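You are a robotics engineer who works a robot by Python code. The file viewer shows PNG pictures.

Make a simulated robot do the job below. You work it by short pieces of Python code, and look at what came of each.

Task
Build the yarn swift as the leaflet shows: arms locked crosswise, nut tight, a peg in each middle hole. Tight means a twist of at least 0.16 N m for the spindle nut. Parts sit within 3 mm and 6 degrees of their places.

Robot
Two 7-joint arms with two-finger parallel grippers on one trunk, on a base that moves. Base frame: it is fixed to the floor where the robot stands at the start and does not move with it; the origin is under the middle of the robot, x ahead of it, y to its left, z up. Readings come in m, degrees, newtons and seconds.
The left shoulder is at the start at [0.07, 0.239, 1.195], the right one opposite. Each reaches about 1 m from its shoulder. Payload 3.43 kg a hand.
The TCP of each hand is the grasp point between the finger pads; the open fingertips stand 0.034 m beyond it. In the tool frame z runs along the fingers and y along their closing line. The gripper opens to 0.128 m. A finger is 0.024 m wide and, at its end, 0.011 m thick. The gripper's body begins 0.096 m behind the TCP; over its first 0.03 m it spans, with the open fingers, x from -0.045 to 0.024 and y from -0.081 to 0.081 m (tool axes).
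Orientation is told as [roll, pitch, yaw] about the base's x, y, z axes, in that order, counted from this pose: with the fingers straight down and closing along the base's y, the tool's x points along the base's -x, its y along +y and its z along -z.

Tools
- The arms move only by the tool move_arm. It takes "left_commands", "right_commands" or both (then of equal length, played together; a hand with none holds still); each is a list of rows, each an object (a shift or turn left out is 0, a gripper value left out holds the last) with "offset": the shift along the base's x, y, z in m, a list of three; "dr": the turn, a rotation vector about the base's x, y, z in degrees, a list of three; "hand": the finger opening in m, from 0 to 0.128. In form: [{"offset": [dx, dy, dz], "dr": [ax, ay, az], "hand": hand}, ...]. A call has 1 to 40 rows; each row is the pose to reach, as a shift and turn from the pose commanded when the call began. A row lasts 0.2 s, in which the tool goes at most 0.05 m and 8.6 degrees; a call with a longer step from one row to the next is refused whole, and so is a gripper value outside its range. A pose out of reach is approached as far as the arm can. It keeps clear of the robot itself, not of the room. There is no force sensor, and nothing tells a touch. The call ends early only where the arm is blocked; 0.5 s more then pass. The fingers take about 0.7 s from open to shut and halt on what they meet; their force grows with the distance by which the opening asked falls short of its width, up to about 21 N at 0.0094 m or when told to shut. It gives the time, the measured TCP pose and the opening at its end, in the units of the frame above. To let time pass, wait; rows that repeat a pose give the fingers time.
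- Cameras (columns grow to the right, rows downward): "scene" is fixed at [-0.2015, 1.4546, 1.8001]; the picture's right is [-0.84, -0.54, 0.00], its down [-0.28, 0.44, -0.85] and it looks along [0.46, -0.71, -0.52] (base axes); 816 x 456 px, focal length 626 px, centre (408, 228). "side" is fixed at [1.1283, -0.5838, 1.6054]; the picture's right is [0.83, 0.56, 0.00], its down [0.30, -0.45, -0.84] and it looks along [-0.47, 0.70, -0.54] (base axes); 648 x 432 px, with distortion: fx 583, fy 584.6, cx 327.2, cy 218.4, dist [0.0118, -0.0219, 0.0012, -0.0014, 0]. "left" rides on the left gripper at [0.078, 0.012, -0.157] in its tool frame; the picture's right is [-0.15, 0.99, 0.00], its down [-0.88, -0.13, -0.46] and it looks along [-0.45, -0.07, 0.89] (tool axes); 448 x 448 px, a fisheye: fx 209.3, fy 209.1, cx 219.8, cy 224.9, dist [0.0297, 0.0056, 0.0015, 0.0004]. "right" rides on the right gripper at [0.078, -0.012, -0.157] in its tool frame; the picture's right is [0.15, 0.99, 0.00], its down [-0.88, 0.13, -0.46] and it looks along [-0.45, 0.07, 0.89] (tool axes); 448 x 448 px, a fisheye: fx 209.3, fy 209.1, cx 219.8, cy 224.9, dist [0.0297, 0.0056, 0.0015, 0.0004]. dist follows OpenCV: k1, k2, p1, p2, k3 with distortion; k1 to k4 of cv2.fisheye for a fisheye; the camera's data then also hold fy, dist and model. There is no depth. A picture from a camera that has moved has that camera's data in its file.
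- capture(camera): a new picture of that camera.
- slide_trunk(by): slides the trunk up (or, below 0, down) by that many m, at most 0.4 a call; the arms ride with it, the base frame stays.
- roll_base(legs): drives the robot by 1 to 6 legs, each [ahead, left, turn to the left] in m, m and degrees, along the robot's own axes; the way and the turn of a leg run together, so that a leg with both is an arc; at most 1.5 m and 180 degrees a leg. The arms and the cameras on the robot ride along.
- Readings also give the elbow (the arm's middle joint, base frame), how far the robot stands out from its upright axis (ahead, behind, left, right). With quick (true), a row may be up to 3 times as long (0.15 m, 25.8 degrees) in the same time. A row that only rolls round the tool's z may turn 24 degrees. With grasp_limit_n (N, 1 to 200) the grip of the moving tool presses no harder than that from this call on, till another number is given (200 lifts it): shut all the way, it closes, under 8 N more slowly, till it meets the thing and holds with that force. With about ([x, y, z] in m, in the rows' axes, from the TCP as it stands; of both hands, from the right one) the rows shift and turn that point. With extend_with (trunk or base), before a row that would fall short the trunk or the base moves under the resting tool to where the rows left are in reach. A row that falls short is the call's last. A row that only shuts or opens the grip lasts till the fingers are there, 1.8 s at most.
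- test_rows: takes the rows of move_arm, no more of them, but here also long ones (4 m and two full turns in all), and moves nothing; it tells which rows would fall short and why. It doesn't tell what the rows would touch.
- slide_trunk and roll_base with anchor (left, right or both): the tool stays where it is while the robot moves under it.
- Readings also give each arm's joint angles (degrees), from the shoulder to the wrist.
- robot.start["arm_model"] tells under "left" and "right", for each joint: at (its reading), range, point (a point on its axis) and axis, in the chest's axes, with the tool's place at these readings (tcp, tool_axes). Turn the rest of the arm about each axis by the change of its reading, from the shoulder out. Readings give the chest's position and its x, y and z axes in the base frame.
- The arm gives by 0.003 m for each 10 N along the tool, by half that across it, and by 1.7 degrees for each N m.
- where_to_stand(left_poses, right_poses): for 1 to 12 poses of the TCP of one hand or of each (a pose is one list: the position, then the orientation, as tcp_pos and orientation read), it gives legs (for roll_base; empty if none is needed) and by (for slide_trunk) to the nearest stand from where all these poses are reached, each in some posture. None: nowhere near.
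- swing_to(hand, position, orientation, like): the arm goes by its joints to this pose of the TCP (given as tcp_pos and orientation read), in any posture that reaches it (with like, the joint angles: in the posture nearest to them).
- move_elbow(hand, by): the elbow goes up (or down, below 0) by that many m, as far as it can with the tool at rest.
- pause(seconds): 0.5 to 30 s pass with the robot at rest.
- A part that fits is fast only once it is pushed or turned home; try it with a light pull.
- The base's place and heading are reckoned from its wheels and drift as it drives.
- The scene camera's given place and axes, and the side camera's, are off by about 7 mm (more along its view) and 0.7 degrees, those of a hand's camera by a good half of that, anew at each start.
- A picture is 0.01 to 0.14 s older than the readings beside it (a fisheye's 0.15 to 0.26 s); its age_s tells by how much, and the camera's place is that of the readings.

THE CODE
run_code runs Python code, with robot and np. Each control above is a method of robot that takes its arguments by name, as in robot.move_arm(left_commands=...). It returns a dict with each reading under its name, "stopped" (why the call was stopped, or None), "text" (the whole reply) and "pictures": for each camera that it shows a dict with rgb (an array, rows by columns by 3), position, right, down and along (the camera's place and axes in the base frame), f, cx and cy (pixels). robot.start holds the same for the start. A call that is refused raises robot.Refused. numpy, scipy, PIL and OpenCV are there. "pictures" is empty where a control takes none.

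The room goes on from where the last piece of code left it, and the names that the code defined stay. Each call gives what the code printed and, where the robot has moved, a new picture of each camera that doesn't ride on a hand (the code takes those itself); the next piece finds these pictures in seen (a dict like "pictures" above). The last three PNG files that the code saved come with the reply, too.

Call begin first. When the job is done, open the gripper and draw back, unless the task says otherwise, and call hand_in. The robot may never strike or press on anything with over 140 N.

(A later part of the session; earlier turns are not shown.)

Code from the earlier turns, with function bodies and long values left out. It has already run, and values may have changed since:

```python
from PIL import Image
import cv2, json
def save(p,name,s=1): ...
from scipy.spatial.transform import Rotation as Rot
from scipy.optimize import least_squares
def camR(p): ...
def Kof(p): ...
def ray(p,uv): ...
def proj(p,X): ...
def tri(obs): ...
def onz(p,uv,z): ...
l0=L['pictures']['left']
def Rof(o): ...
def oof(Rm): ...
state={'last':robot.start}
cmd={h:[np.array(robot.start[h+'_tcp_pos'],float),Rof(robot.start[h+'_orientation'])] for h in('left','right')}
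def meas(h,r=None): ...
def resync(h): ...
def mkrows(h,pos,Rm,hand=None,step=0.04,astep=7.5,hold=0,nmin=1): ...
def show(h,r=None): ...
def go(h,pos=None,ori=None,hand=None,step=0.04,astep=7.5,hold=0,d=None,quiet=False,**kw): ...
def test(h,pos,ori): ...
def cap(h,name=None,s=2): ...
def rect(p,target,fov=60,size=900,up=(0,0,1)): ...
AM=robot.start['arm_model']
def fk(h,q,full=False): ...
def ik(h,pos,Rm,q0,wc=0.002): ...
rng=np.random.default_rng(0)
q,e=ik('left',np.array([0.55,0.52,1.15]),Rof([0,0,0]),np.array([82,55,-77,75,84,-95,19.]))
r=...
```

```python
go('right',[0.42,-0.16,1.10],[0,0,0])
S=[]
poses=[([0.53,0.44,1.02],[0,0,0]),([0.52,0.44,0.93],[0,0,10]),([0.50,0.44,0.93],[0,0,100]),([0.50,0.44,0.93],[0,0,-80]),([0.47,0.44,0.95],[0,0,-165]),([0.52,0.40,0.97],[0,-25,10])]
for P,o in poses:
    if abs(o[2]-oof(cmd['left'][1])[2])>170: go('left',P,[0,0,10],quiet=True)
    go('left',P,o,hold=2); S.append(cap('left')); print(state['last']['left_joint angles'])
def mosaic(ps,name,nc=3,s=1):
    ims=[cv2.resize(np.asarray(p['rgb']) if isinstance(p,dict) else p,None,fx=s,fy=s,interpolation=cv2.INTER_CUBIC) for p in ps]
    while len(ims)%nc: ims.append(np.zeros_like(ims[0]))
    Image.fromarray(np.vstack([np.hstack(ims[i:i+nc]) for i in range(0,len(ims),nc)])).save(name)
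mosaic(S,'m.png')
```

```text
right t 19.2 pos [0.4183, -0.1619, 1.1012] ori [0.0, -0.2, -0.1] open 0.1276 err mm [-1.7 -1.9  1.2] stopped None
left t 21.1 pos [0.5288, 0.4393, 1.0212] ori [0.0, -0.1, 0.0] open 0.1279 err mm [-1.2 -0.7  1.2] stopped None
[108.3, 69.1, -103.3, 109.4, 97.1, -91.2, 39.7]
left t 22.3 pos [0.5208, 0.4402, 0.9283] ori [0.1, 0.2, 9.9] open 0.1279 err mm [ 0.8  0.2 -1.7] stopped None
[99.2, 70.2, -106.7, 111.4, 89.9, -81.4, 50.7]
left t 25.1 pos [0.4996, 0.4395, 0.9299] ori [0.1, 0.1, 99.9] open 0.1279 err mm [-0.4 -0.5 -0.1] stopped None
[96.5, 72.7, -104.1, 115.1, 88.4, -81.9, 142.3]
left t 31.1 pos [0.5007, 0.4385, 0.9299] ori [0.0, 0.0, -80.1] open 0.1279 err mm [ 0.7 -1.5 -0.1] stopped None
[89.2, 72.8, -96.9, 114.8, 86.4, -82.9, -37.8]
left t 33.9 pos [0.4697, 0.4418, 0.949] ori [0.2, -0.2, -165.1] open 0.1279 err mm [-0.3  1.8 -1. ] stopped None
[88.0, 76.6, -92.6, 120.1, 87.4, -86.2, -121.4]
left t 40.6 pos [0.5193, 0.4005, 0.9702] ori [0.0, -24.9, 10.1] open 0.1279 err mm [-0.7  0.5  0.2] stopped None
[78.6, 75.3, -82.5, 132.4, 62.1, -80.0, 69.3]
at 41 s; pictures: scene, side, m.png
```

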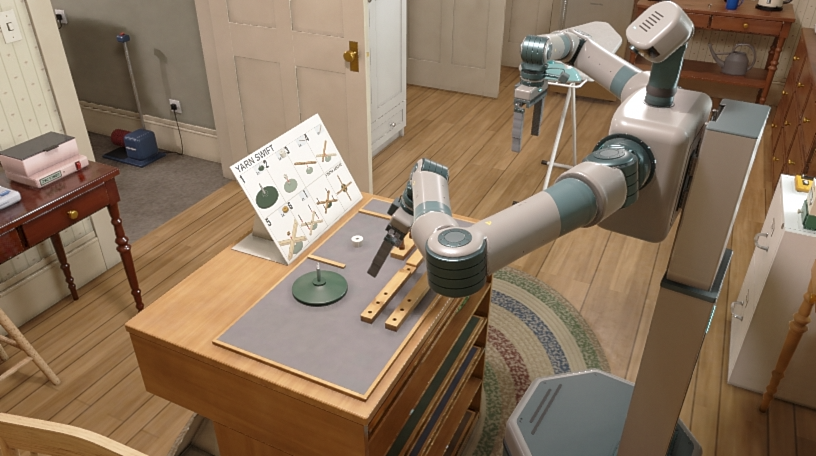

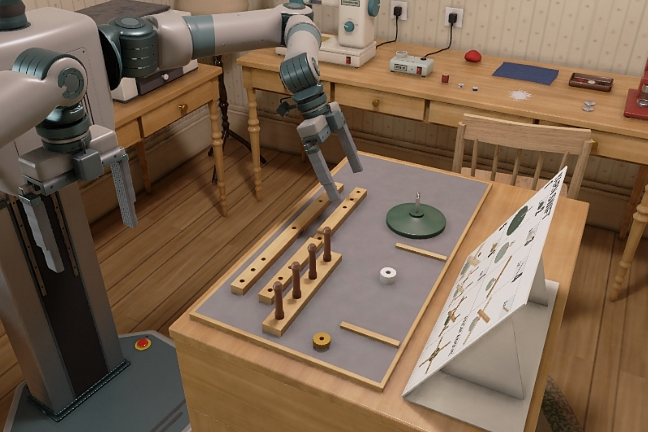

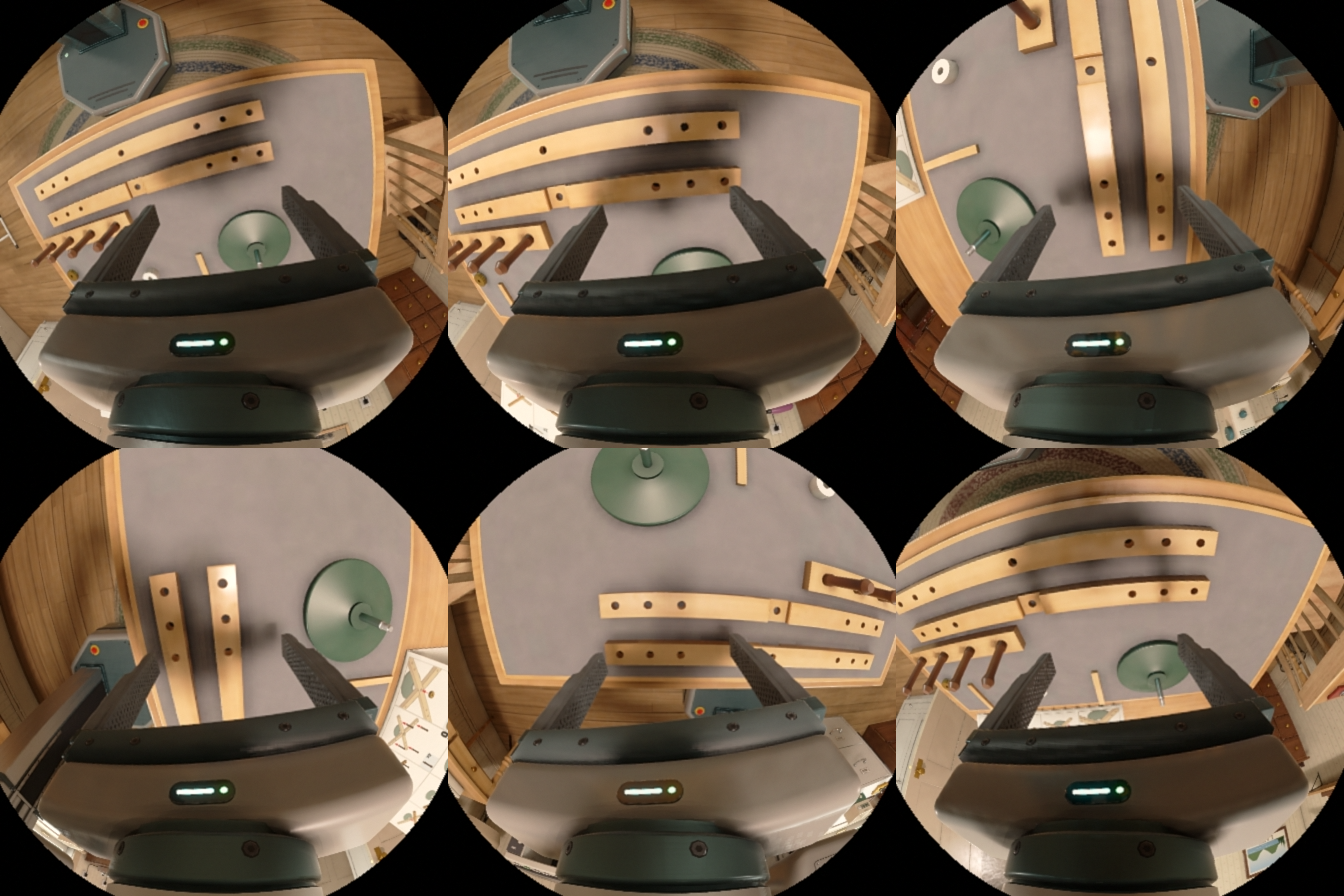

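```python
S2=[]
poses=[([0.54,0.28,1.02],[0,0,10]),([0.58,0.17,1.02],[0,0,10]),([0.58,0.17,1.02],[0,0,80]),([0.60,0.15,1.02],[0,0,-70]),([0.70,0.08,1.02],[0,0,10]),([0.70,0.28,1.0],[0,0,10]),([0.68,0.49,0.99],[0,0,10]),([0.66,0.47,0.99],[0,0,100]),([0.66,0.49,0.99],[0,0,-70])]
for P,o in poses:
    go('left',P,o,hold=2,astep=8.4); S2.append(cap('left')); print(state['last']['left_joint angles'])
mosaic(S2,'m.png')
```

```text
left t 43.0 pos [0.5389, 0.2827, 1.0191] ori [-0.1, -0.1, 10.1] open 0.1279 err mm [-1.1  2.7 -0.9] stopped None
[86.1, 53.0, -78.2, 115.9, 91.5, -98.7, 72.9]
left t 44.2 pos [0.5786, 0.1691, 1.0212] ori [0.0, -0.1, 10.1] open 0.1279 err mm [-1.4 -0.9  1.2] stopped None
[86.6, 36.9, -78.7, 107.6, 90.0, -99.6, 80.5]
left t 46.5 pos [0.5811, 0.1697, 1.0198] ori [0.3, 0.0, 79.9] open 0.1279 err mm [ 1.1 -0.3 -0.2] stopped None
[85.6, 36.6, -77.3, 106.9, 89.6, -100.7, 149.9]
left t 50.6 pos [0.6008, 0.1498, 1.0205] ori [0.2, 0.1, -70.2] open 0.1279 err mm [ 0.8 -0.2  0.5] stopped None
[85.0, 32.9, -76.3, 102.6, 87.9, -101.6, -1.2]
left t 53.3 pos [0.6995, 0.0791, 1.0213] ori [-0.2, 0.1, 10.1] open 0.1279 err mm [-0.5 -0.9  1.3] stopped None
[85.2, 17.5, -74.5, 75.8, 82.0, -102.2, 66.9]
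left t 55.1 pos [0.7008, 0.2781, 1.0005] ori [-0.1, 0.1, 10.0] open 0.1279 err mm [ 0.8 -1.9  0.5] stopped None
[81.4, 37.5, -72.1, 81.1, 81.1, -101.1, 51.6]
left t 57.7 pos [0.6812, 0.4898, 0.9905] ori [-0.1, 0.1, 10.0] open 0.1279 err mm [ 1.2 -0.2  0.5] stopped None
[79.2, 53.0, -69.8, 73.2, 80.4, -98.9, 28.2]
left t 60.3 pos [0.66, 0.4695, 0.9902] ori [0.2, 0.1, 100.2] open 0.1279 err mm [ 0.  -0.5  0.2] stopped None
[75.9, 54.4, -65.9, 80.3, 79.7, -100.8, 123.4]
left t 65.0 pos [0.6591, 0.4891, 0.9896] ori [-0.1, -0.1, -70.2] open 0.1279 err mm [-0.9 -0.9 -0.4] stopped None
[79.1, 56.2, -71.5, 78.6, 82.2, -97.7, -49.3]
at 65 s; pictures: scene, side, m.png
```

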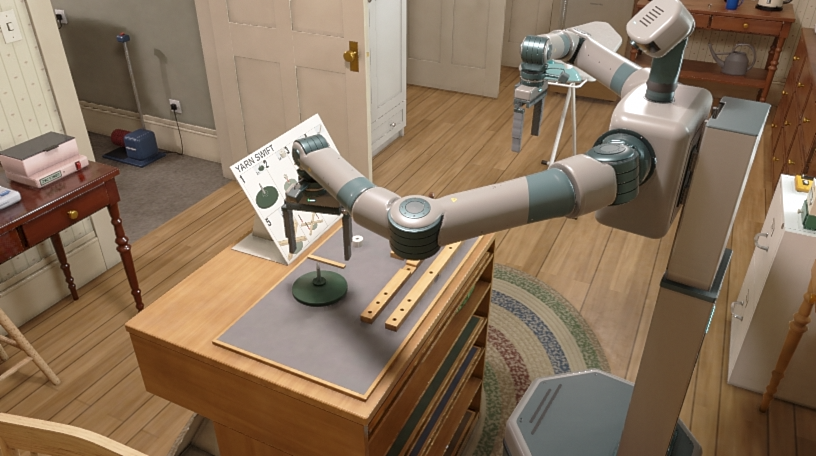

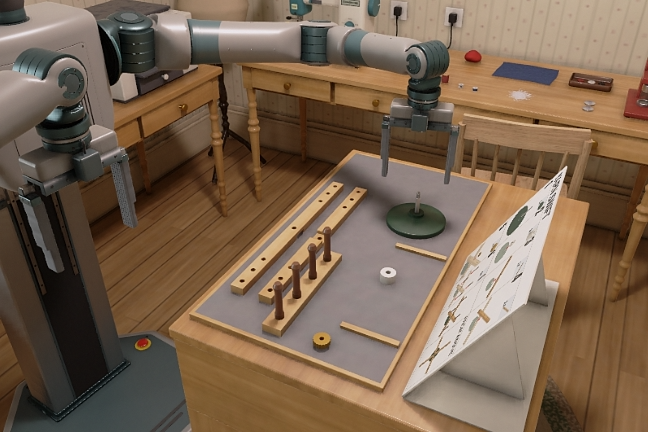

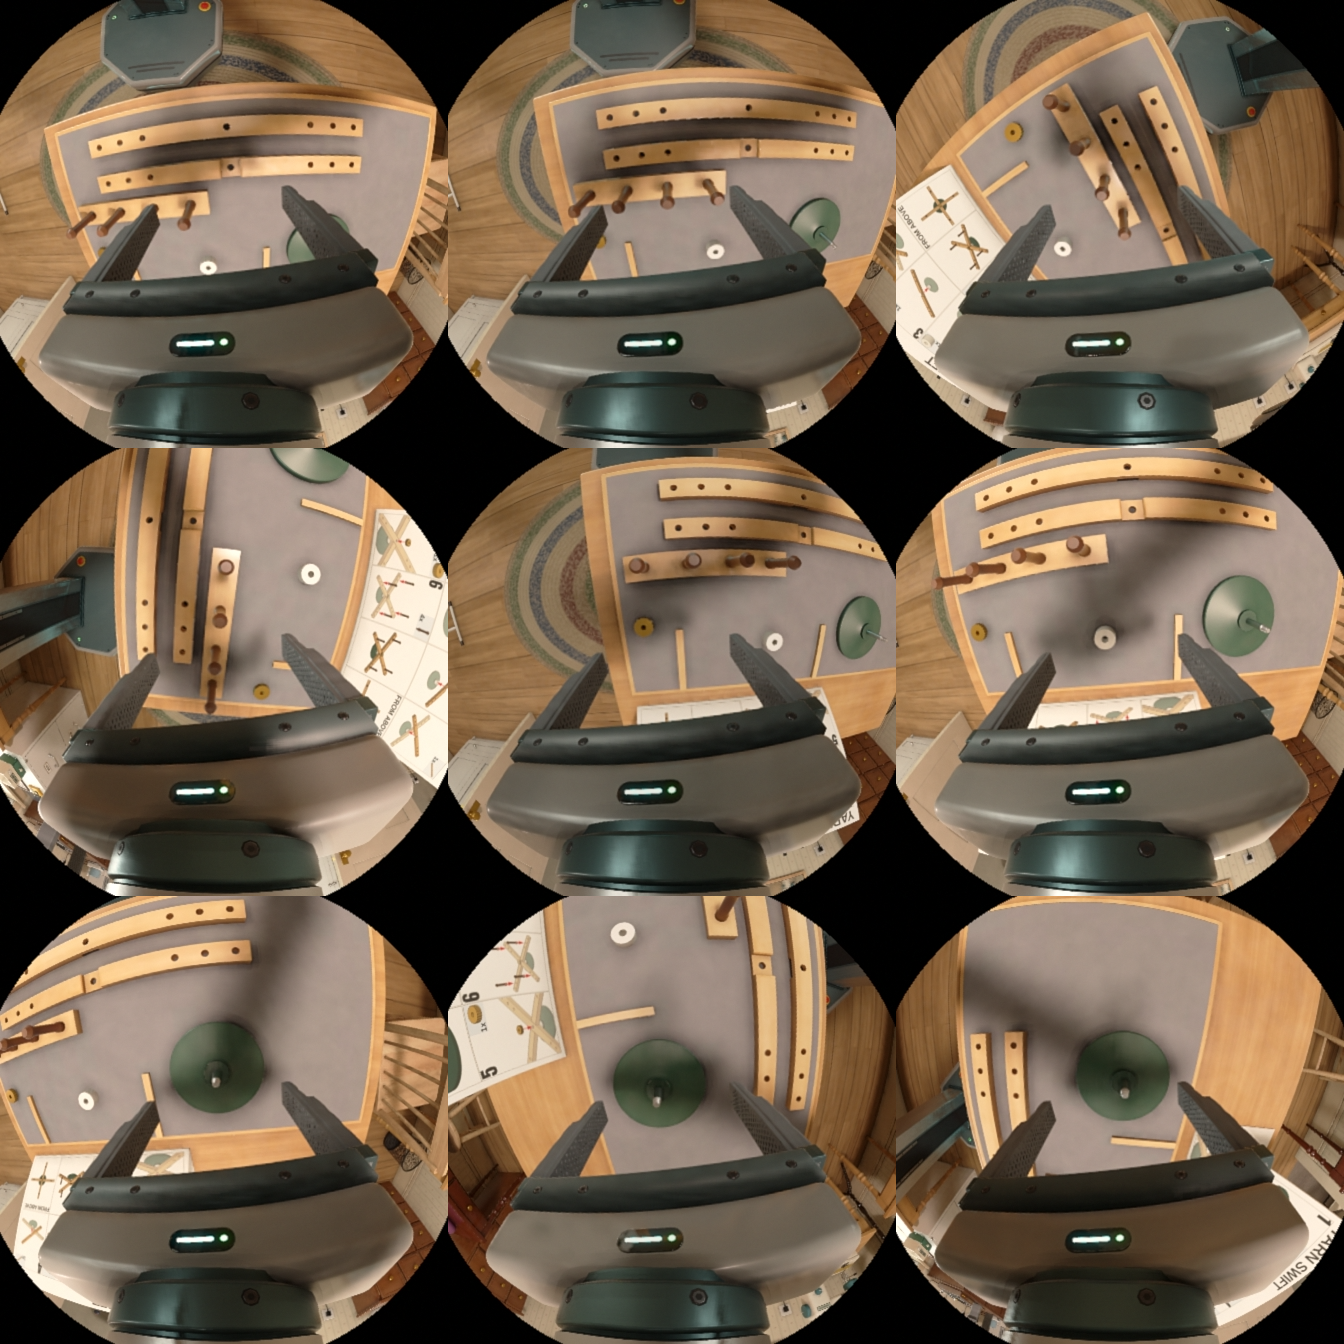

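```python
def topview(p,c,half=0.012,res=0.00025,z=None,interp=cv2.INTER_CUBIC):
    n=int(round(half/res)); g=np.arange(-n,n+1)*res
    # rows: +x up ; cols: +y left
    X=c[0]-g[:,None]+0*g[None,:]; Y=c[1]-g[None,:]+0*g[:,None]
    P=np.stack([X,Y,np.full_like(X,c[2] if z is None else z)],-1)
    m=proj(p,P.reshape(-1,3)).reshape(len(g),len(g),2).astype(np.float32)
    return cv2.remap(np.asarray(p['rgb']),m[...,0],m[...,1],interp),P
from scipy import ndimage as ndi
def findhole(p,c,search=0.007,rad=0.0045):
    c=np.array(c,float)
    uv=proj(p,c)[0]
    H,W=p['rgb'].shape[:2]
    if not(6<uv[0]<W-6 and 6<uv[1]<H-6): return None
    res=0.00025
    im,P=topview(p,c,search+0.012,res)
    g=im.astype(float)[...,:2].mean(2)
    dog=ndi.gaussian_filter(g,rad*1.4/res)-ndi.gaussian_filter(g,rad*0.5/res)
    D=np.hypot(P[...,0]-c[0],P[...,1]-c[1])
    dog[D>search]=-1e9
    i=np.unravel_index(dog.argmax(),dog.shape); c1=P[i].copy()
    for it in range(3):
        D=np.hypot(P[...,0]-c1[0],P[...,1]-c1[1])
        ring=(D>rad+0.0025)&(D<rad+0.005)
        A=np.c_[np.ones(ring.sum()),P[ring][:,:2]-c1[:2]]
        co=np.linalg.lstsq(A,g[ring],rcond=None)[0]
        bg=co[0]+(P[...,:2]-c1[:2])@co[1:]
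        rel=g/np.maximum(bg,1)
        lo=np.percentile(rel[D<rad*0.7],50)
        if lo>0.7 or rel[ring].std()>0.12: return None
        w=np.clip((1-rel)/(1-lo),0,1); w=np.clip((w-0.25)/0.4,0,1)*(D<rad+0.003)
        c1=(P*w[...,None]).sum((0,1))/w.sum()
    r=np.sqrt(w.sum()/np.pi)*res
    return proj(p,c1)[0],r,c1
a0=[(42,194),(53,187),(67,179),(121,153),(197,127),(222,119),(248,112),(55,218),(67,212),(83,207),(137,187),(209,165),(234,159),(259,153)]
a1=[(99,147),(119,141),(142,137),(226,127),(311,125),(333,126),(352,127),(108,184),(128,180),(151,177),(230,167),(311,164),(332,164),(351,164)]
H0=np.array([tri([(S[0],u),(S2[0],v)])[0] for u,v in zip(a0,a1)]);print(H0)
for p in S[:2]+S2[:1]:
    print(p['Rt'].T@(np.array(p['position'])-p['tcp']), (p['Rt'].T@camR(p)).T.ravel())
```

```text
[[0.4879 0.0847 0.861 ]
 [0.4816 0.1224 0.8601]
 [0.4772 0.1595 0.8536]
 [0.4622 0.2886 0.8562]
 [0.4478 0.4176 0.8607]
 [0.4427 0.4551 0.8622]
 [0.4372 0.4942 0.8578]
 [0.5485 0.0914 0.8584]
 [0.5432 0.1293 0.8551]
 [0.5422 0.1676 0.8459]
 [0.5251 0.2974 0.8488]
 [0.5083 0.4258 0.8609]
 [0.5044 0.4645 0.8606]
 [0.4999 0.5034 0.8592]]
[ 0.0776  0.0111 -0.156 ] [-0.1451  0.9894 -0.0009 -0.8809 -0.1295 -0.4553 -0.4505 -0.0653  0.8903]
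[ 0.0786  0.0115 -0.1565] [-0.1469  0.9892  0.0019 -0.8812 -0.1299 -0.4546 -0.4495 -0.0684  0.8907]
[ 0.0782  0.0108 -0.1574] [-0.1474  0.9891 -0.0005 -0.881  -0.1316 -0.4544 -0.4497 -0.0666  0.8908]
at 65 s; pictures: none, as the robot has not moved
```

```python
H0[:,2]=0.857; H0[10,2]=0.847
allS=[l0]+S+S2
def corr(p,x):
    q=dict(p); Rc=camR(p)
    U,_,Vt=np.linalg.svd(Rc); Rc=U@Vt
    q['position']=np.array(p['position'])+Rc@x[:3]
    Rn=Rc@Rot.from_rotvec(x[3:6]).as_matrix()
    q['right'],q['down'],q['along']=Rn.T
    return q
def detect(ps,Hs,x,search):
    obs=[]
    for i,p in enumerate(ps):
        q=corr(p,x)
        for j,c in enumerate(Hs):
            d=np.array(c)-q['position']
            if np.linalg.norm(d)>0.42 or -d[2]/np.linalg.norm(d)<0.65: continue
            f=findhole(q,c,search)
            if f is not None and 0.003<f[1]<0.0065: obs.append((i,j,f[0],f[1]))
    return obs
def bundle(ps,obs,Hs,x0,fixH=False):
    idx={i:[k for k,o in enumerate(obs) if o[0]==i] for i in set(o[0] for o in obs)}
    UV=np.array([o[2] for o in obs]);J=np.array([o[1] for o in obs])
    def res(v):
        Hh=Hs if fixH else v[6:].reshape(-1,3); out=np.zeros((len(obs),2))
        for i,k in idx.items(): out[k]=proj(corr(ps[i],v[:6]),Hh[J[k]])-UV[k]
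        return out.ravel()
    s=least_squares(res,x0 if fixH else np.r_[x0,Hs.ravel()],loss='soft_l1',f_scale=0.3,x_scale=0.001)
    e=res(s.x).reshape(-1,2)
    return s.x[:6],(Hs if fixH else s.x[6:].reshape(-1,3)),e,idx
xL=np.zeros(6);Hs=H0.copy()
for search in(0.009,0.004):
    obs=detect(allS,Hs,xL,search)
    xL,Hs,e,idx=bundle(allS,obs,Hs,xL)
    print(len(obs),'median',np.median(np.linalg.norm(e,axis=1)),xL[:3]*1000,np.degrees(xL[3:]))
print(Hs)
for i,k in idx.items(): print(i,len(k),np.median(e[k],0),np.median(np.linalg.norm(e[k]-np.median(e[k],0),axis=1)))
print([round(float(np.median([o[3] for o in obs if o[1]==j]))*1000,2) for j in range(14)])
```

```text
135 median 0.8194365455789572 [ 2.0683  5.59   -7.1162] [ 0.0441 -0.0979  0.1542]
136 median 0.801300907227181 [ 2.0696  5.3631 -7.2973] [ 0.0025 -0.0902  0.1428]
[[0.4879 0.0798 0.8619]
 [0.4831 0.1196 0.8615]
 [0.4781 0.1594 0.8613]
 [0.4633 0.2886 0.8616]
 [0.4479 0.4181 0.864 ]
 [0.4434 0.4573 0.8647]
 [0.4389 0.4969 0.8645]
 [0.5521 0.0891 0.863 ]
 [0.5473 0.1288 0.8624]
 [0.5423 0.1687 0.862 ]
 [0.5273 0.2977 0.8532]
 [0.5115 0.4269 0.8639]
 [0.5069 0.4664 0.8642]
 [0.5025 0.5061 0.8641]]
0 6 [-0.0928 -0.5915] 0.16832370815482223
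1 8 [-0.0278  0.1454] 0.2232629825426573
2 8 [-0.117   0.5264] 0.2856501272115876
3 8 [-0.5408 -0.1296] 0.7411803091449439
4 6 [-1.2189 -0.632 ] 0.2113508104663459
5 9 [ 0.3798 -0.9068] 1.0644892081113548
6 9 [-0.0688  0.0135] 0.17793059397924488
7 14 [-1.0776  0.2942] 0.5000584518137353
8 10 [ 0.7157 -0.2643] 0.2473976940769368
9 7 [0.4889 0.0268] 0.5788296662731983
10 8 [0.1693 0.9931] 1.1600889498001035
11 8 [-0.3268  0.0313] 0.1658616415872059
12 14 [ 0.473  -0.1963] 0.45946633773861556
13 8 [ 0.734  -0.0971] 0.34939361469787267
14 7 [-0.2742  2.8351] 0.5963173734417478
15 6 [-0.1339  3.1045] 0.9348312927707121
[4.97, 4.91, 4.87, 5.07, 4.91, 4.84, 4.9, 4.89, 4.89, 4.9, 5.25, 4.89, 4.89, 4.89]
at 65 s; pictures: none, as the robot has not moved
```

```python
state['last']=robot.pause(seconds=1.0); show('left')
p=cap('left')
for q in(S2[-1],p):
    print(q['position'],q['along'],q['right'],q['age_s'])
    qq=corr(q,xL)
    for j in (4,5,6,11,12,13):
        f=findhole(qq,Hs[j],0.007)
        if f: print(j,f[0],f[0]-proj(qq,Hs[j])[0])
```

```text
left t 66.0 pos [0.6589, 0.4892, 0.9899] ori [0.0, -0.2, -70.0] open 0.1279 err mm [-1.1 -0.8 -0.1] stopped None
[0.6447 0.5666 1.1474] [ 0.0894 -0.4506 -0.8883] [ 0.9802  0.1979 -0.0018] 0.236
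4 [ 86.6772 197.6448] [-0.8089 -3.3264]
5 [ 83.8136 174.6422] [-0.0494 -3.9878]
6 [ 81.9079 150.2109] [ 0.7045 -4.1771]
11 [119.609 199.356] [-0.5915 -2.3858]
12 [118.0009 174.9937] [ 0.3182 -2.7712]
13 [117.0637 149.0635] [ 0.8881 -2.8834]
[0.6428 0.5665 1.1479] [ 0.0922 -0.4509 -0.8878] [0.9799 0.1997 0.0003] 0.232
4 [ 87.7856 200.9892] [-0.195   0.2788]
5 [ 84.3757 178.3084] [-0.0303 -0.0309]
6 [ 81.7698 154.0196] [-0.026 -0.042]
11 [120.5704 201.8761] [-0.2592  0.3699]
12 [118.3465 177.8269] [-0.0306  0.312 ]
13 [116.7422 151.965 ] [-0.193   0.2859]
at 66 s; pictures: scene, side
```

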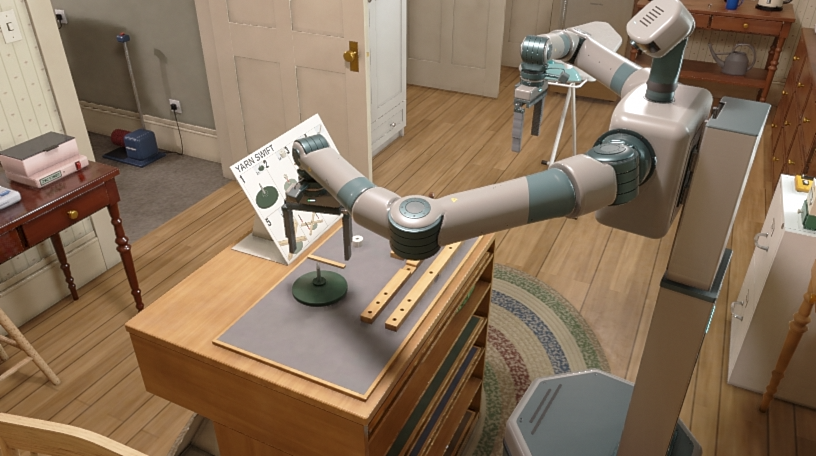

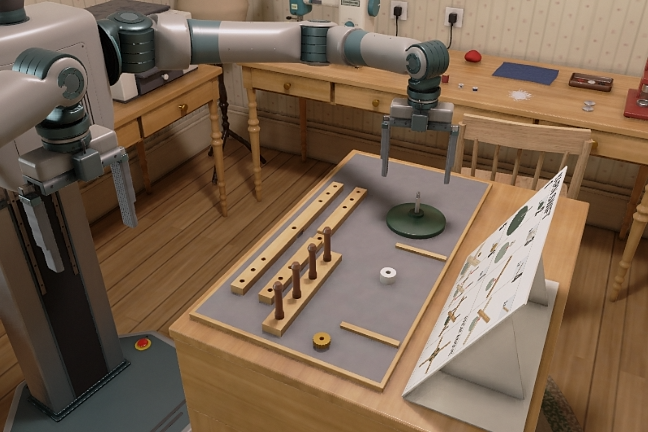

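```python
def look(h,name=None,s=2,wait=0.8):
    state['last']=robot.pause(seconds=wait)
    p=cap(h,name,s); p['cmd']=(cmd[h][0].copy(),cmd[h][1].copy()); p['q']=state['last'][h+'_joint angles']
    return p
p['cmd']=(cmd['left'][0].copy(),cmd['left'][1].copy())
C=[p]
poses=[([0.66,0.49,0.975],[0,0,-140]),([0.66,0.49,0.975],[0,0,-40]),([0.67,0.49,0.975],[0,0,10]),([0.66,0.47,0.975],[0,0,100]),
([0.49,0.45,0.92],[0,0,100]),([0.50,0.44,0.92],[0,0,55]),([0.50,0.46,0.92],[0,0,10]),([0.49,0.44,0.92],[0,0,-80]),([0.46,0.45,0.92],[0,0,-165]),([0.48,0.45,0.94],[15,0,-80]),([0.50,0.44,0.95],[0,-25,10]),([0.48,0.44,0.95],[0,15,10]),([0.50,0.44,1.03],[0,0,10]),
([0.54,0.28,1.02],[0,0,10]),([0.56,0.17,1.02],[0,0,10]),([0.56,0.17,1.02],[0,0,80]),([0.56,0.15,1.02],[0,0,-70]),([0.70,0.08,1.02],[0,0,10]),([0.70,0.28,1.0],[0,0,10])]
for P,o in poses:
    go('left',P,o,astep=8.4,quiet=True); C.append(look('left'))
show('left')
obs=detect(C,Hs,xL,0.005)
xL,Hs,e,idx=bundle(C,obs,Hs,xL)
print(len(obs),'median',np.median(np.linalg.norm(e,axis=1)),xL[:3]*1000,np.degrees(xL[3:]))
print(Hs)
for i,k in idx.items(): print(i,len(k),np.median(e[k],0),np.median(np.linalg.norm(e[k]-np.median(e[k],0),axis=1)))
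```

```text
left t 123.6 pos [0.6996, 0.2809, 0.9986] ori [0.0, 0.1, 10.1] open 0.1279 err mm [-0.4  0.9 -1.4] stopped None
162 median 0.5392219716837319 [ 2.344   3.0424 -5.3572] [-0.078  -0.0781  0.1201]
[[0.487  0.0813 0.8609]
 [0.4825 0.1209 0.8609]
 [0.4778 0.1606 0.8606]
 [0.463  0.2892 0.8605]
 [0.4482 0.4186 0.8607]
 [0.4434 0.4585 0.8607]
 [0.439  0.4982 0.8608]
 [0.5506 0.09   0.8609]
 [0.546  0.1295 0.8606]
 [0.5414 0.1693 0.861 ]
 [0.5269 0.2983 0.8521]
 [0.512  0.4274 0.8608]
 [0.5075 0.4673 0.8611]
 [0.503  0.5072 0.861 ]]
0 6 [ 0.4197 -0.4018] 0.09776441760244682
1 2 [0.3508 0.0301] 0.06851821947012594
2 8 [-0.1158 -0.4418] 0.15814113344490976
3 8 [-0.3992 -1.045 ] 0.10561099432070967
4 7 [-0.3691  0.875 ] 0.13089487354019197
5 8 [-0.3247 -0.4894] 0.14768891516920635
6 8 [0.1718 0.3731] 0.15598709120051812
7 8 [ 0.207  -0.0812] 0.15932132988167086
8 6 [-0.7481  0.0202] 0.07634944645584515
9 8 [0.661  0.8675] 0.16912056122980382
10 6 [ 1.2427 -0.4062] 0.18162761342591044
11 8 [-0.4624 -0.0832] 0.12025553279123812
12 9 [0.4229 0.0719] 0.4335764105037125
13 8 [-0.3389  0.1627] 0.11369698190942798
14 14 [-0.0245 -0.4749] 0.10873778689670141
15 10 [0.6678 0.1207] 0.14802724365303332
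16 8 [0.1809 0.3847] 0.16262400322457
17 8 [0.2548 0.0597] 0.05641868744033699
18 8 [-0.3384 -0.1495] 0.1911199485034656
19 14 [-0.2355  0.4712] 0.13003128227281913
at 124 s; pictures: scene, side
```

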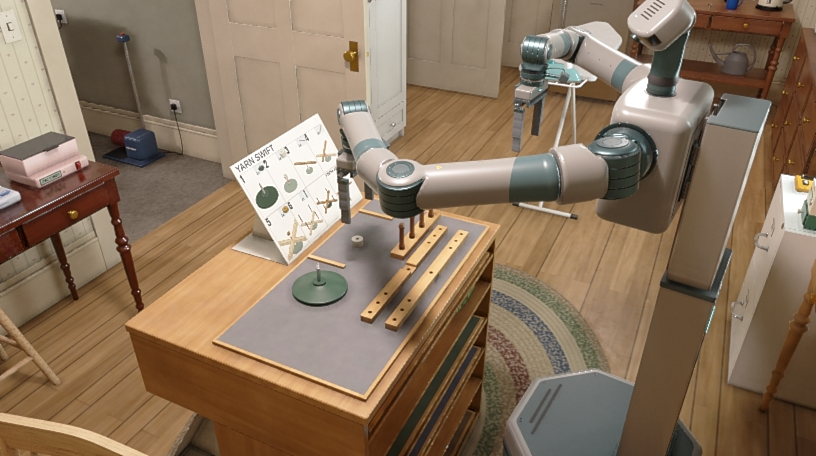

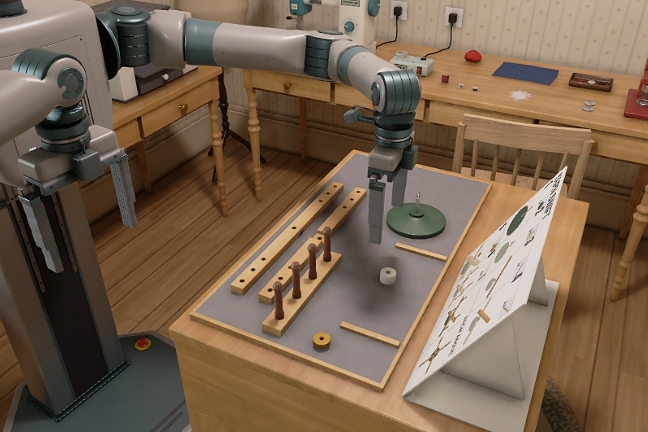

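```python
def orth(M):
    U,_,Vt=np.linalg.svd(M); return U@Vt
rel_t=np.array([p['Rt'].T@(np.array(p['position'])-p['tcp']) for p in C]); rel_R=Rot.from_matrix([p['Rt'].T@orth(camR(p)) for p in C])
tN=rel_t.mean(0); RN=rel_R.mean().as_matrix()
print(tN,rel_t.std(0)*1000,(rel_R*rel_R.mean().inv()).as_rotvec(degrees=True).std(0))
def blend(p,w,tN=tN,RN=RN):
    # w: weights picture, tcp reading, commanded
    pos=[np.array(p['position']),p['tcp']+p['Rt']@tN,p['cmd'][0]+p['cmd'][1]@tN]
    Rs=[orth(camR(p)),p['Rt']@RN,p['cmd'][1]@RN]
    q=dict(p); q['position']=sum(a*b for a,b in zip(w,pos))
    q['right'],q['down'],q['along']=orth(sum(a*b for a,b in zip(w,Rs))).T
    return q
for w in[(1,0,0),(0,1,0),(0,0,1),(.5,.5,0),(.4,.4,.2)]:
    x,Hh,e,idx=bundle([blend(p,w) for p in C],obs,Hs,xL)
    print(w,np.median(np.linalg.norm(e,axis=1)),np.sqrt(np.mean([np.sum(np.median(e[k],0)**2) for k in idx.values()])),x[:3]*1000,np.degrees(x[3:]),Hh[3])
mosaic([rect(corr(p,xL),[0.667,0.485,0.9],22,400) for p in C[:5]+[C[19],C[9],C[8]]],'m.png',4)
```

```text
[ 0.0773  0.0112 -0.1571] [0.8558 0.8605 0.9142] [0.0623 0.0809 0.0689]
(1, 0, 0) 0.53922197168363 0.6611140616090037 [ 2.344   3.0424 -5.3572] [-0.078  -0.0781  0.1201] [0.463  0.2892 0.8605]
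(0, 1, 0) 0.4825258465843667 0.596216103563717 [ 2.7152  2.0606 -3.0659] [-0.0774 -0.1054  0.1506] [0.4633 0.29   0.8581]
(0, 0, 1) 0.45329182436582943 0.5140506877523084 [ 3.3237  1.3329 -3.262 ] [-0.1565 -0.2624 -0.0005] [0.4634 0.2901 0.8581]
(0.5, 0.5, 0) 0.3450351106179001 0.48331961828574643 [ 2.7384  2.3521 -4.4123] [-0.0927 -0.1262  0.1136] [0.463  0.2895 0.8592]
(0.4, 0.4, 0.2) 0.30504057434535536 0.3918923315540246 [ 2.8942  2.3842 -4.0048] [-0.0603 -0.1597  0.104 ] [0.4631 0.2897 0.859 ]
at 124 s; pictures: m.png
```

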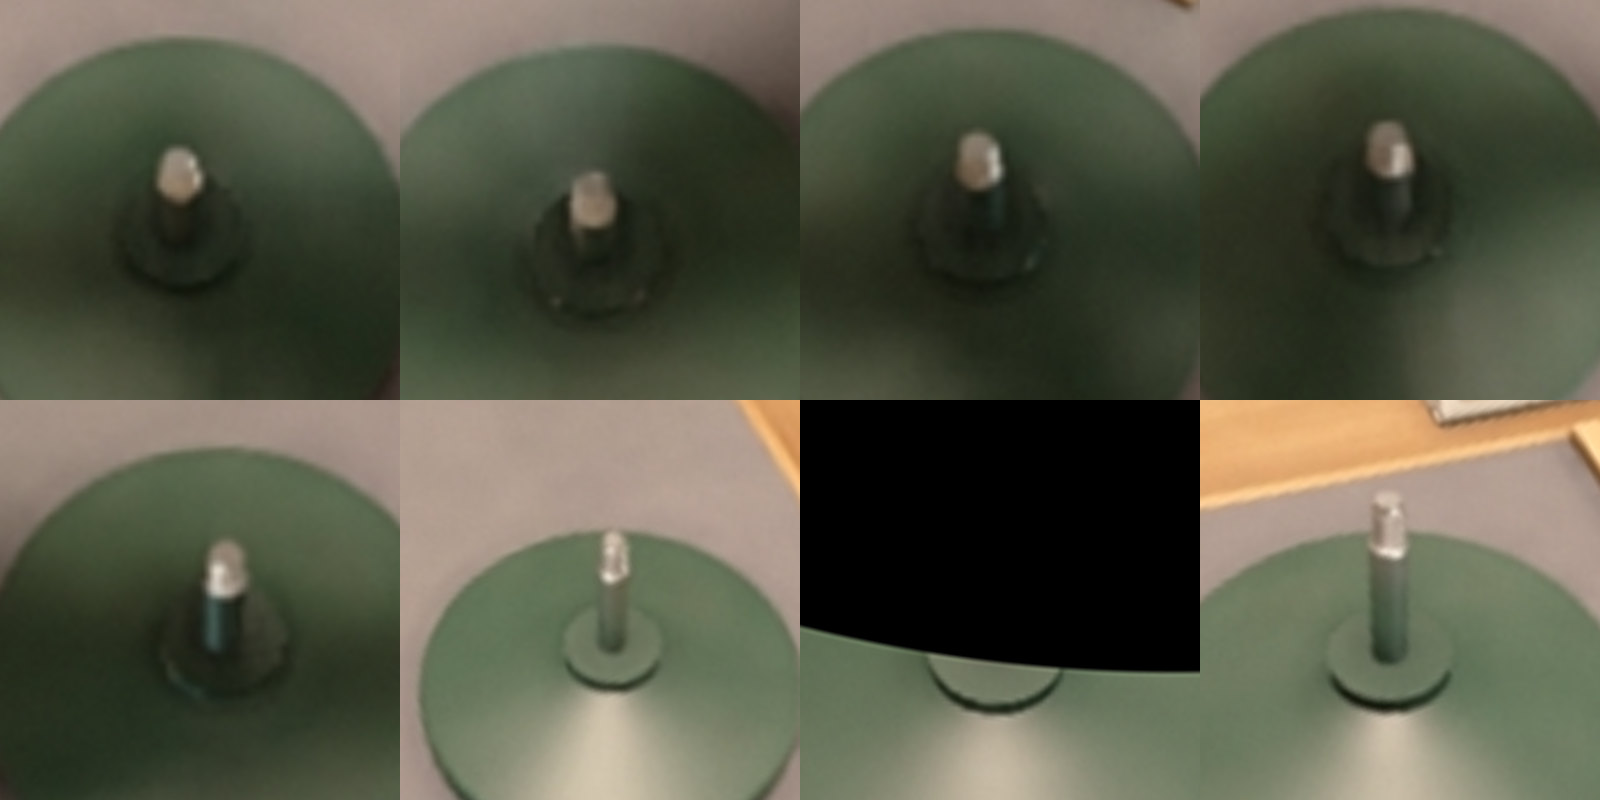

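```python
W3=(0.33,0.33,0.34)
CB=[blend(p,W3) for p in C]
obs=detect(CB,Hs,xL,0.005)
xL,Hs,e,idx=bundle(CB,obs,Hs,xL); print(xL[:3]*1000,np.degrees(xL[3:]));print(Hs)
def cam(p): return corr(blend(p,W3),xL)
# camera in tool frame
tL=tN+RN@xL[:3]; RL=RN@Rot.from_rotvec(xL[3:]).as_matrix(); print(tL,RL.T)
def refine(p,Hs,js=None):
    # per-view pose refinement from holes with prior
    q=cam(p); ob=[o for o in detect([q],Hs,np.zeros(6),0.004) if js is None or o[1] in js]
    if len(ob)<2: return q
    UV=np.array([o[2] for o in ob]);X=Hs[[o[1] for o in ob]]
    s=least_squares(lambda x:np.r_[(proj(corr(q,x),X)-UV).ravel()/0.2,x[:3]/0.0005,x[3:]/0.001],np.zeros(6),loss='soft_l1',x_scale=0.001)
    return corr(q,s.x)
CR=[refine(p,Hs) for p in C]
def vview(p,c,half=0.05,res=0.0002):
    # vertical plane through c facing the camera; returns image and mapping
    c=np.array(c,float);d=c-np.array(p['position']);d[2]=0;d/=np.linalg.norm(d); rt=np.array([d[1],-d[0],0])
    n=int(round(half/res)); g=np.arange(-n,n+1)*res
    P=c+g[None,:,None]*rt-g[:,None,None]*np.array([0,0,1.])
    m=proj(p,P.reshape(-1,3)).reshape(len(g),len(g),2).astype(np.float32)
    return cv2.remap(np.asarray(p['rgb']),m[...,0],m[...,1],cv2.INTER_CUBIC),P
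def grid(im,P,step=0.01,axis=2):
    im=im.copy(); z=P[:,0,axis]
    for k in np.arange(np.ceil(z.min()/step),np.floor(z.max()/step)+1):
        i=int(np.abs(z-k*step).argmin()); cv2.line(im,(0,i),(25,i),(0,0,255),1); cv2.putText(im,'%.3f'%(k*step),(28,i+4),0,0.4,(0,0,255),1)
        cv2.line(im,(im.shape[1]//2-70,i),(im.shape[1]//2-55,i),(0,0,255),1)
    n=im.shape[1]//2
    for i in range(0,im.shape[0],8): im[i,n]=(255,0,0)
    return im
def fitcircle(ps,c,r,sign=None,fixz=False,span=0.003,chan=None,arc=None,minq=8):
    c=np.array(c,float);v=np.r_[c,r]
    for it in range(3):
        ob=[]
        for p in ps:
            th=np.linspace(0,2*np.pi,48,endpoint=False); u=np.c_[np.cos(th),np.sin(th),0*th]
            if arc is not None:
                d=v[:3]-p['position'];d[2]=0;d/=np.linalg.norm(d); u=u[(u@d>arc[0])&(u@d<arc[1])]
            s=np.linspace(-span,span,41)
            P=v[:3]+u[:,None,:]*(v[3]+s)[None,:,None]
            m=proj(p,P.reshape(-1,3)).reshape(len(u),41,2).astype(np.float32)
            im=cv2.remap(np.asarray(p['rgb']).astype(np.float32),m[...,0],m[...,1],cv2.INTER_CUBIC)
            g=im.mean(2) if chan is None else im@np.array(chan,np.float32)
            gg=ndi.gaussian_filter1d(g,2.5,axis=1,order=1,mode='nearest')*(0.001/(s[1]-s[0]))
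            gg=np.abs(gg) if sign is None else gg*sign
            k=gg.argmax(1); ok=(k>1)&(k<39)&(gg.max(1)>minq)
            if ok.sum()>3: ob.append((p,ray(p,m[np.arange(len(u)),k][ok])))
        def res(w):
            z=c[2] if fixz else w[2]; out=[]
            for p,d in ob:
                o=np.array(p['position']);X=o+d*((z-o[2])/d[:,2:3]); out.append(np.hypot(X[:,0]-w[0],X[:,1]-w[1])-w[3])
            return np.concatenate(out)*1000
        s=least_squares(res,v,loss='cauchy',f_scale=0.4,x_scale=0.001); v=s.x
        if fixz: v[2]=c[2]
    return v,np.median(np.abs(s.fun)),len(s.fun)
sp=np.array([0.668,0.486,0.89])
mosaic([grid(*vview(CR[i],sp)) for i in (5,8,19,11,6,14)],'m.png',3)
ims=[topview(CR[i],[0.668,0.486,0.85],0.08,0.0004)[0] for i in range(5)]
mosaic(ims,'m2.png',3)
```

```text
[ 2.9982  2.3699 -3.7688] [-0.0486 -0.1829  0.0978]
[[0.4871 0.0815 0.8586]
 [0.4825 0.1212 0.8585]
 [0.4779 0.161  0.8585]
 [0.4632 0.2899 0.8589]
 [0.4483 0.4191 0.8592]
 [0.4437 0.4588 0.859 ]
 [0.4392 0.4984 0.8591]
 [0.5509 0.0901 0.8585]
 [0.5463 0.1298 0.8585]
 [0.5418 0.1698 0.8589]
 [0.5271 0.2988 0.8504]
 [0.5122 0.4279 0.8593]
 [0.5076 0.4675 0.8593]
 [0.5032 0.5074 0.8593]]
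[ 0.0765  0.0141 -0.1615] [[-0.1498  0.9887  0.0023]
 [-0.8801 -0.1323 -0.4559]
 [-0.4505 -0.0703  0.89  ]]
at 124 s; pictures: m.png, m2.png
```

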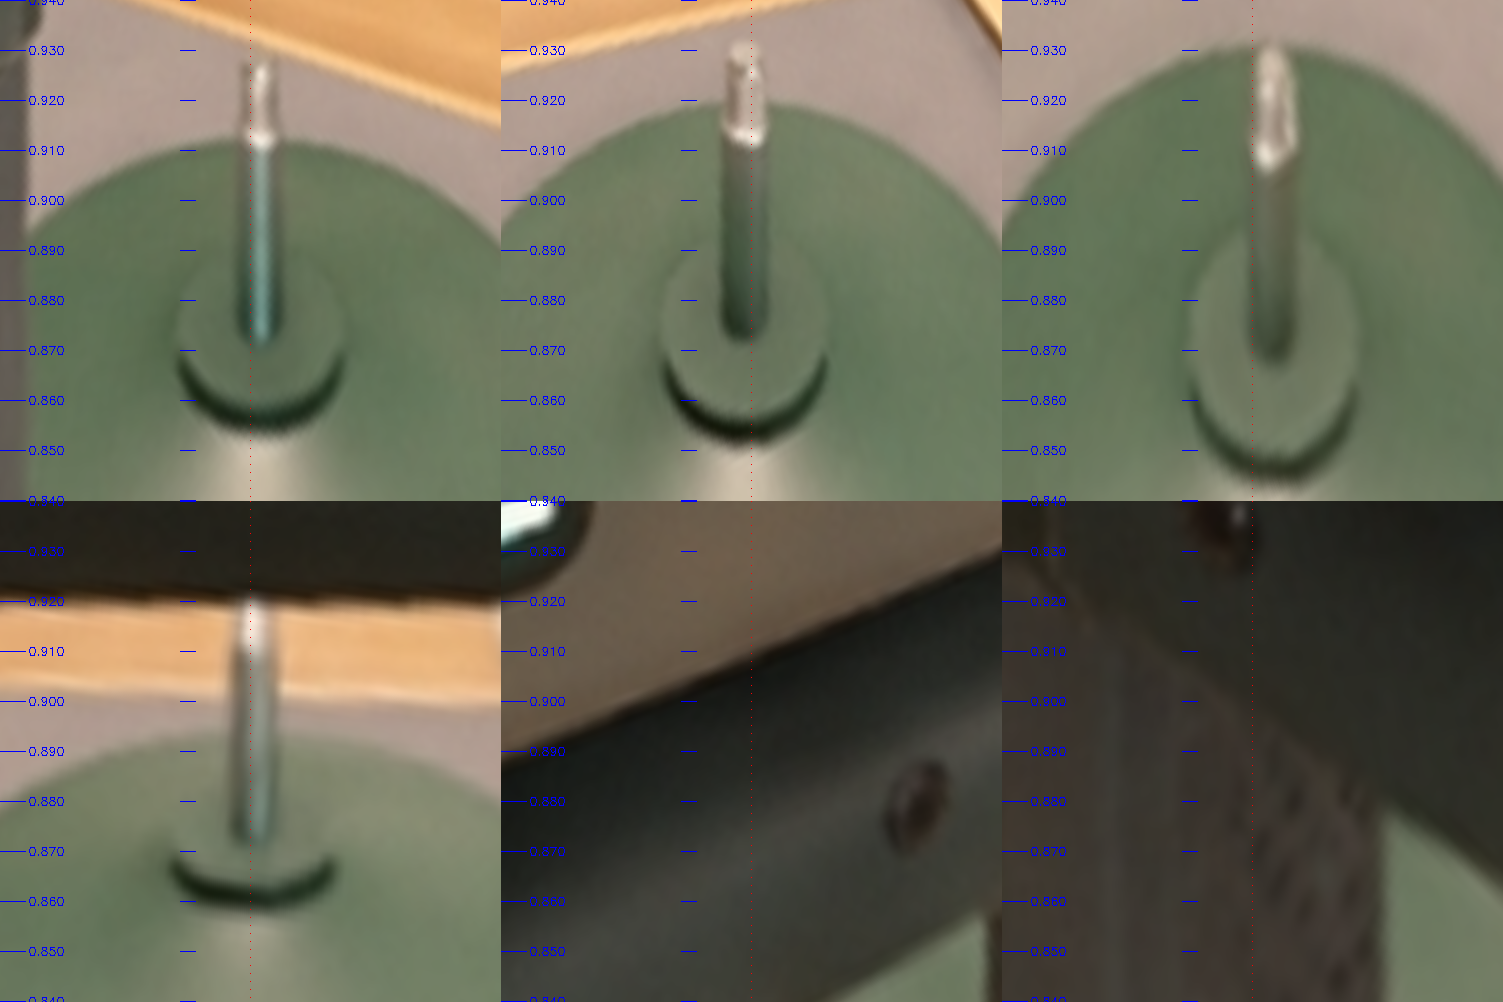

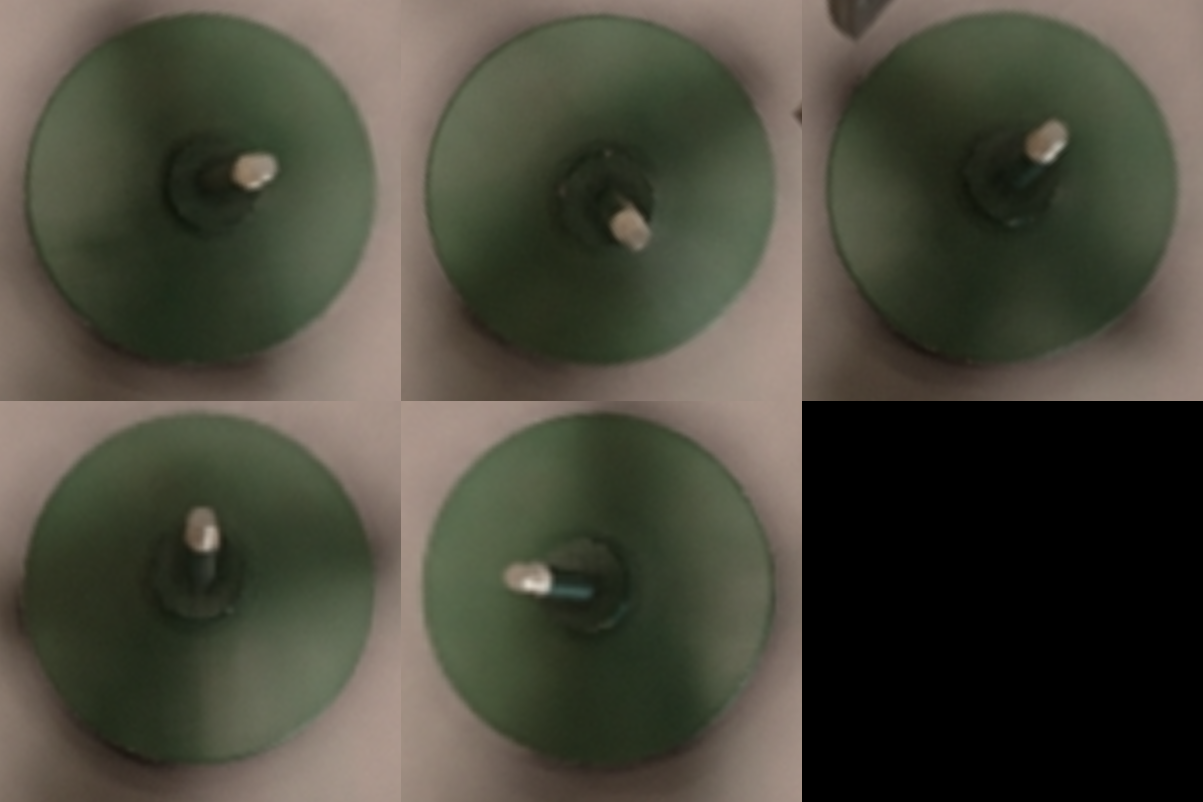

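```python
print('base',fitcircle(CR[:5]+[CR[8],CR[19]],[0.6725,0.486,0.85],0.07,sign=1,chan=[1,-0.8,0.3],minq=2))
for i in range(5): print(i,fitcircle([CR[i]],[0.6725,0.486,0.85],0.07,sign=1,chan=[1,-0.8,0.3],minq=2,fixz=True))
def vis(p,X):
    # rough: not behind the gripper body / fingers, inside the image
    u,v=proj(p,X)[0]
    if not(15<u<433 and 12<v) or np.hypot(u-220,v-225)>225: return False
    if v>265-(u-220)*0.1: return False
    if v>195 and 70<u<168 : return False
    if v>175 and 272<u<375: return False
    return True
spc=np.array([0.715,0.272,0.862]); nut=np.array([0.705,0.045,0.853])
iv=[i for i,p in enumerate(CR) if vis(p,spc)];print(iv)
mosaic([topview(CR[i],spc,0.03,0.0002)[0] for i in iv],'m.png',5)
iv2=[i for i,p in enumerate(CR) if vis(p,nut)];print(iv2)
mosaic([topview(CR[i],nut,0.03,0.0002)[0] for i in iv2],'m2.png',5)
mosaic([topview(CR[i],[0.6,0.14,0.86],0.14,0.0005)[0] for i in (15,16,17,18,19,14)],'m3.png',3)
```

```text
base (array([0.6727, 0.4867, 0.8521, 0.07  ]), np.float64(0.43273564414163246), 335)
0 (array([0.6728, 0.4863, 0.85  , 0.0704]), np.float64(0.39490137384989854), 48)
1 (array([0.6723, 0.4866, 0.85  , 0.0703]), np.float64(0.1628133072364632), 48)
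2 (array([0.6735, 0.4863, 0.85  , 0.0704]), np.float64(0.33584986458692206), 48)
3 (array([0.673 , 0.4866, 0.85  , 0.0704]), np.float64(0.2955293046798396), 48)
4 (array([0.6732, 0.4872, 0.85  , 0.0706]), np.float64(0.3369986824722712), 48)
[4, 6, 14, 15, 17, 19]
[11, 13, 16, 18, 19]
at 124 s; pictures: m.png, m2.png, m3.png
```

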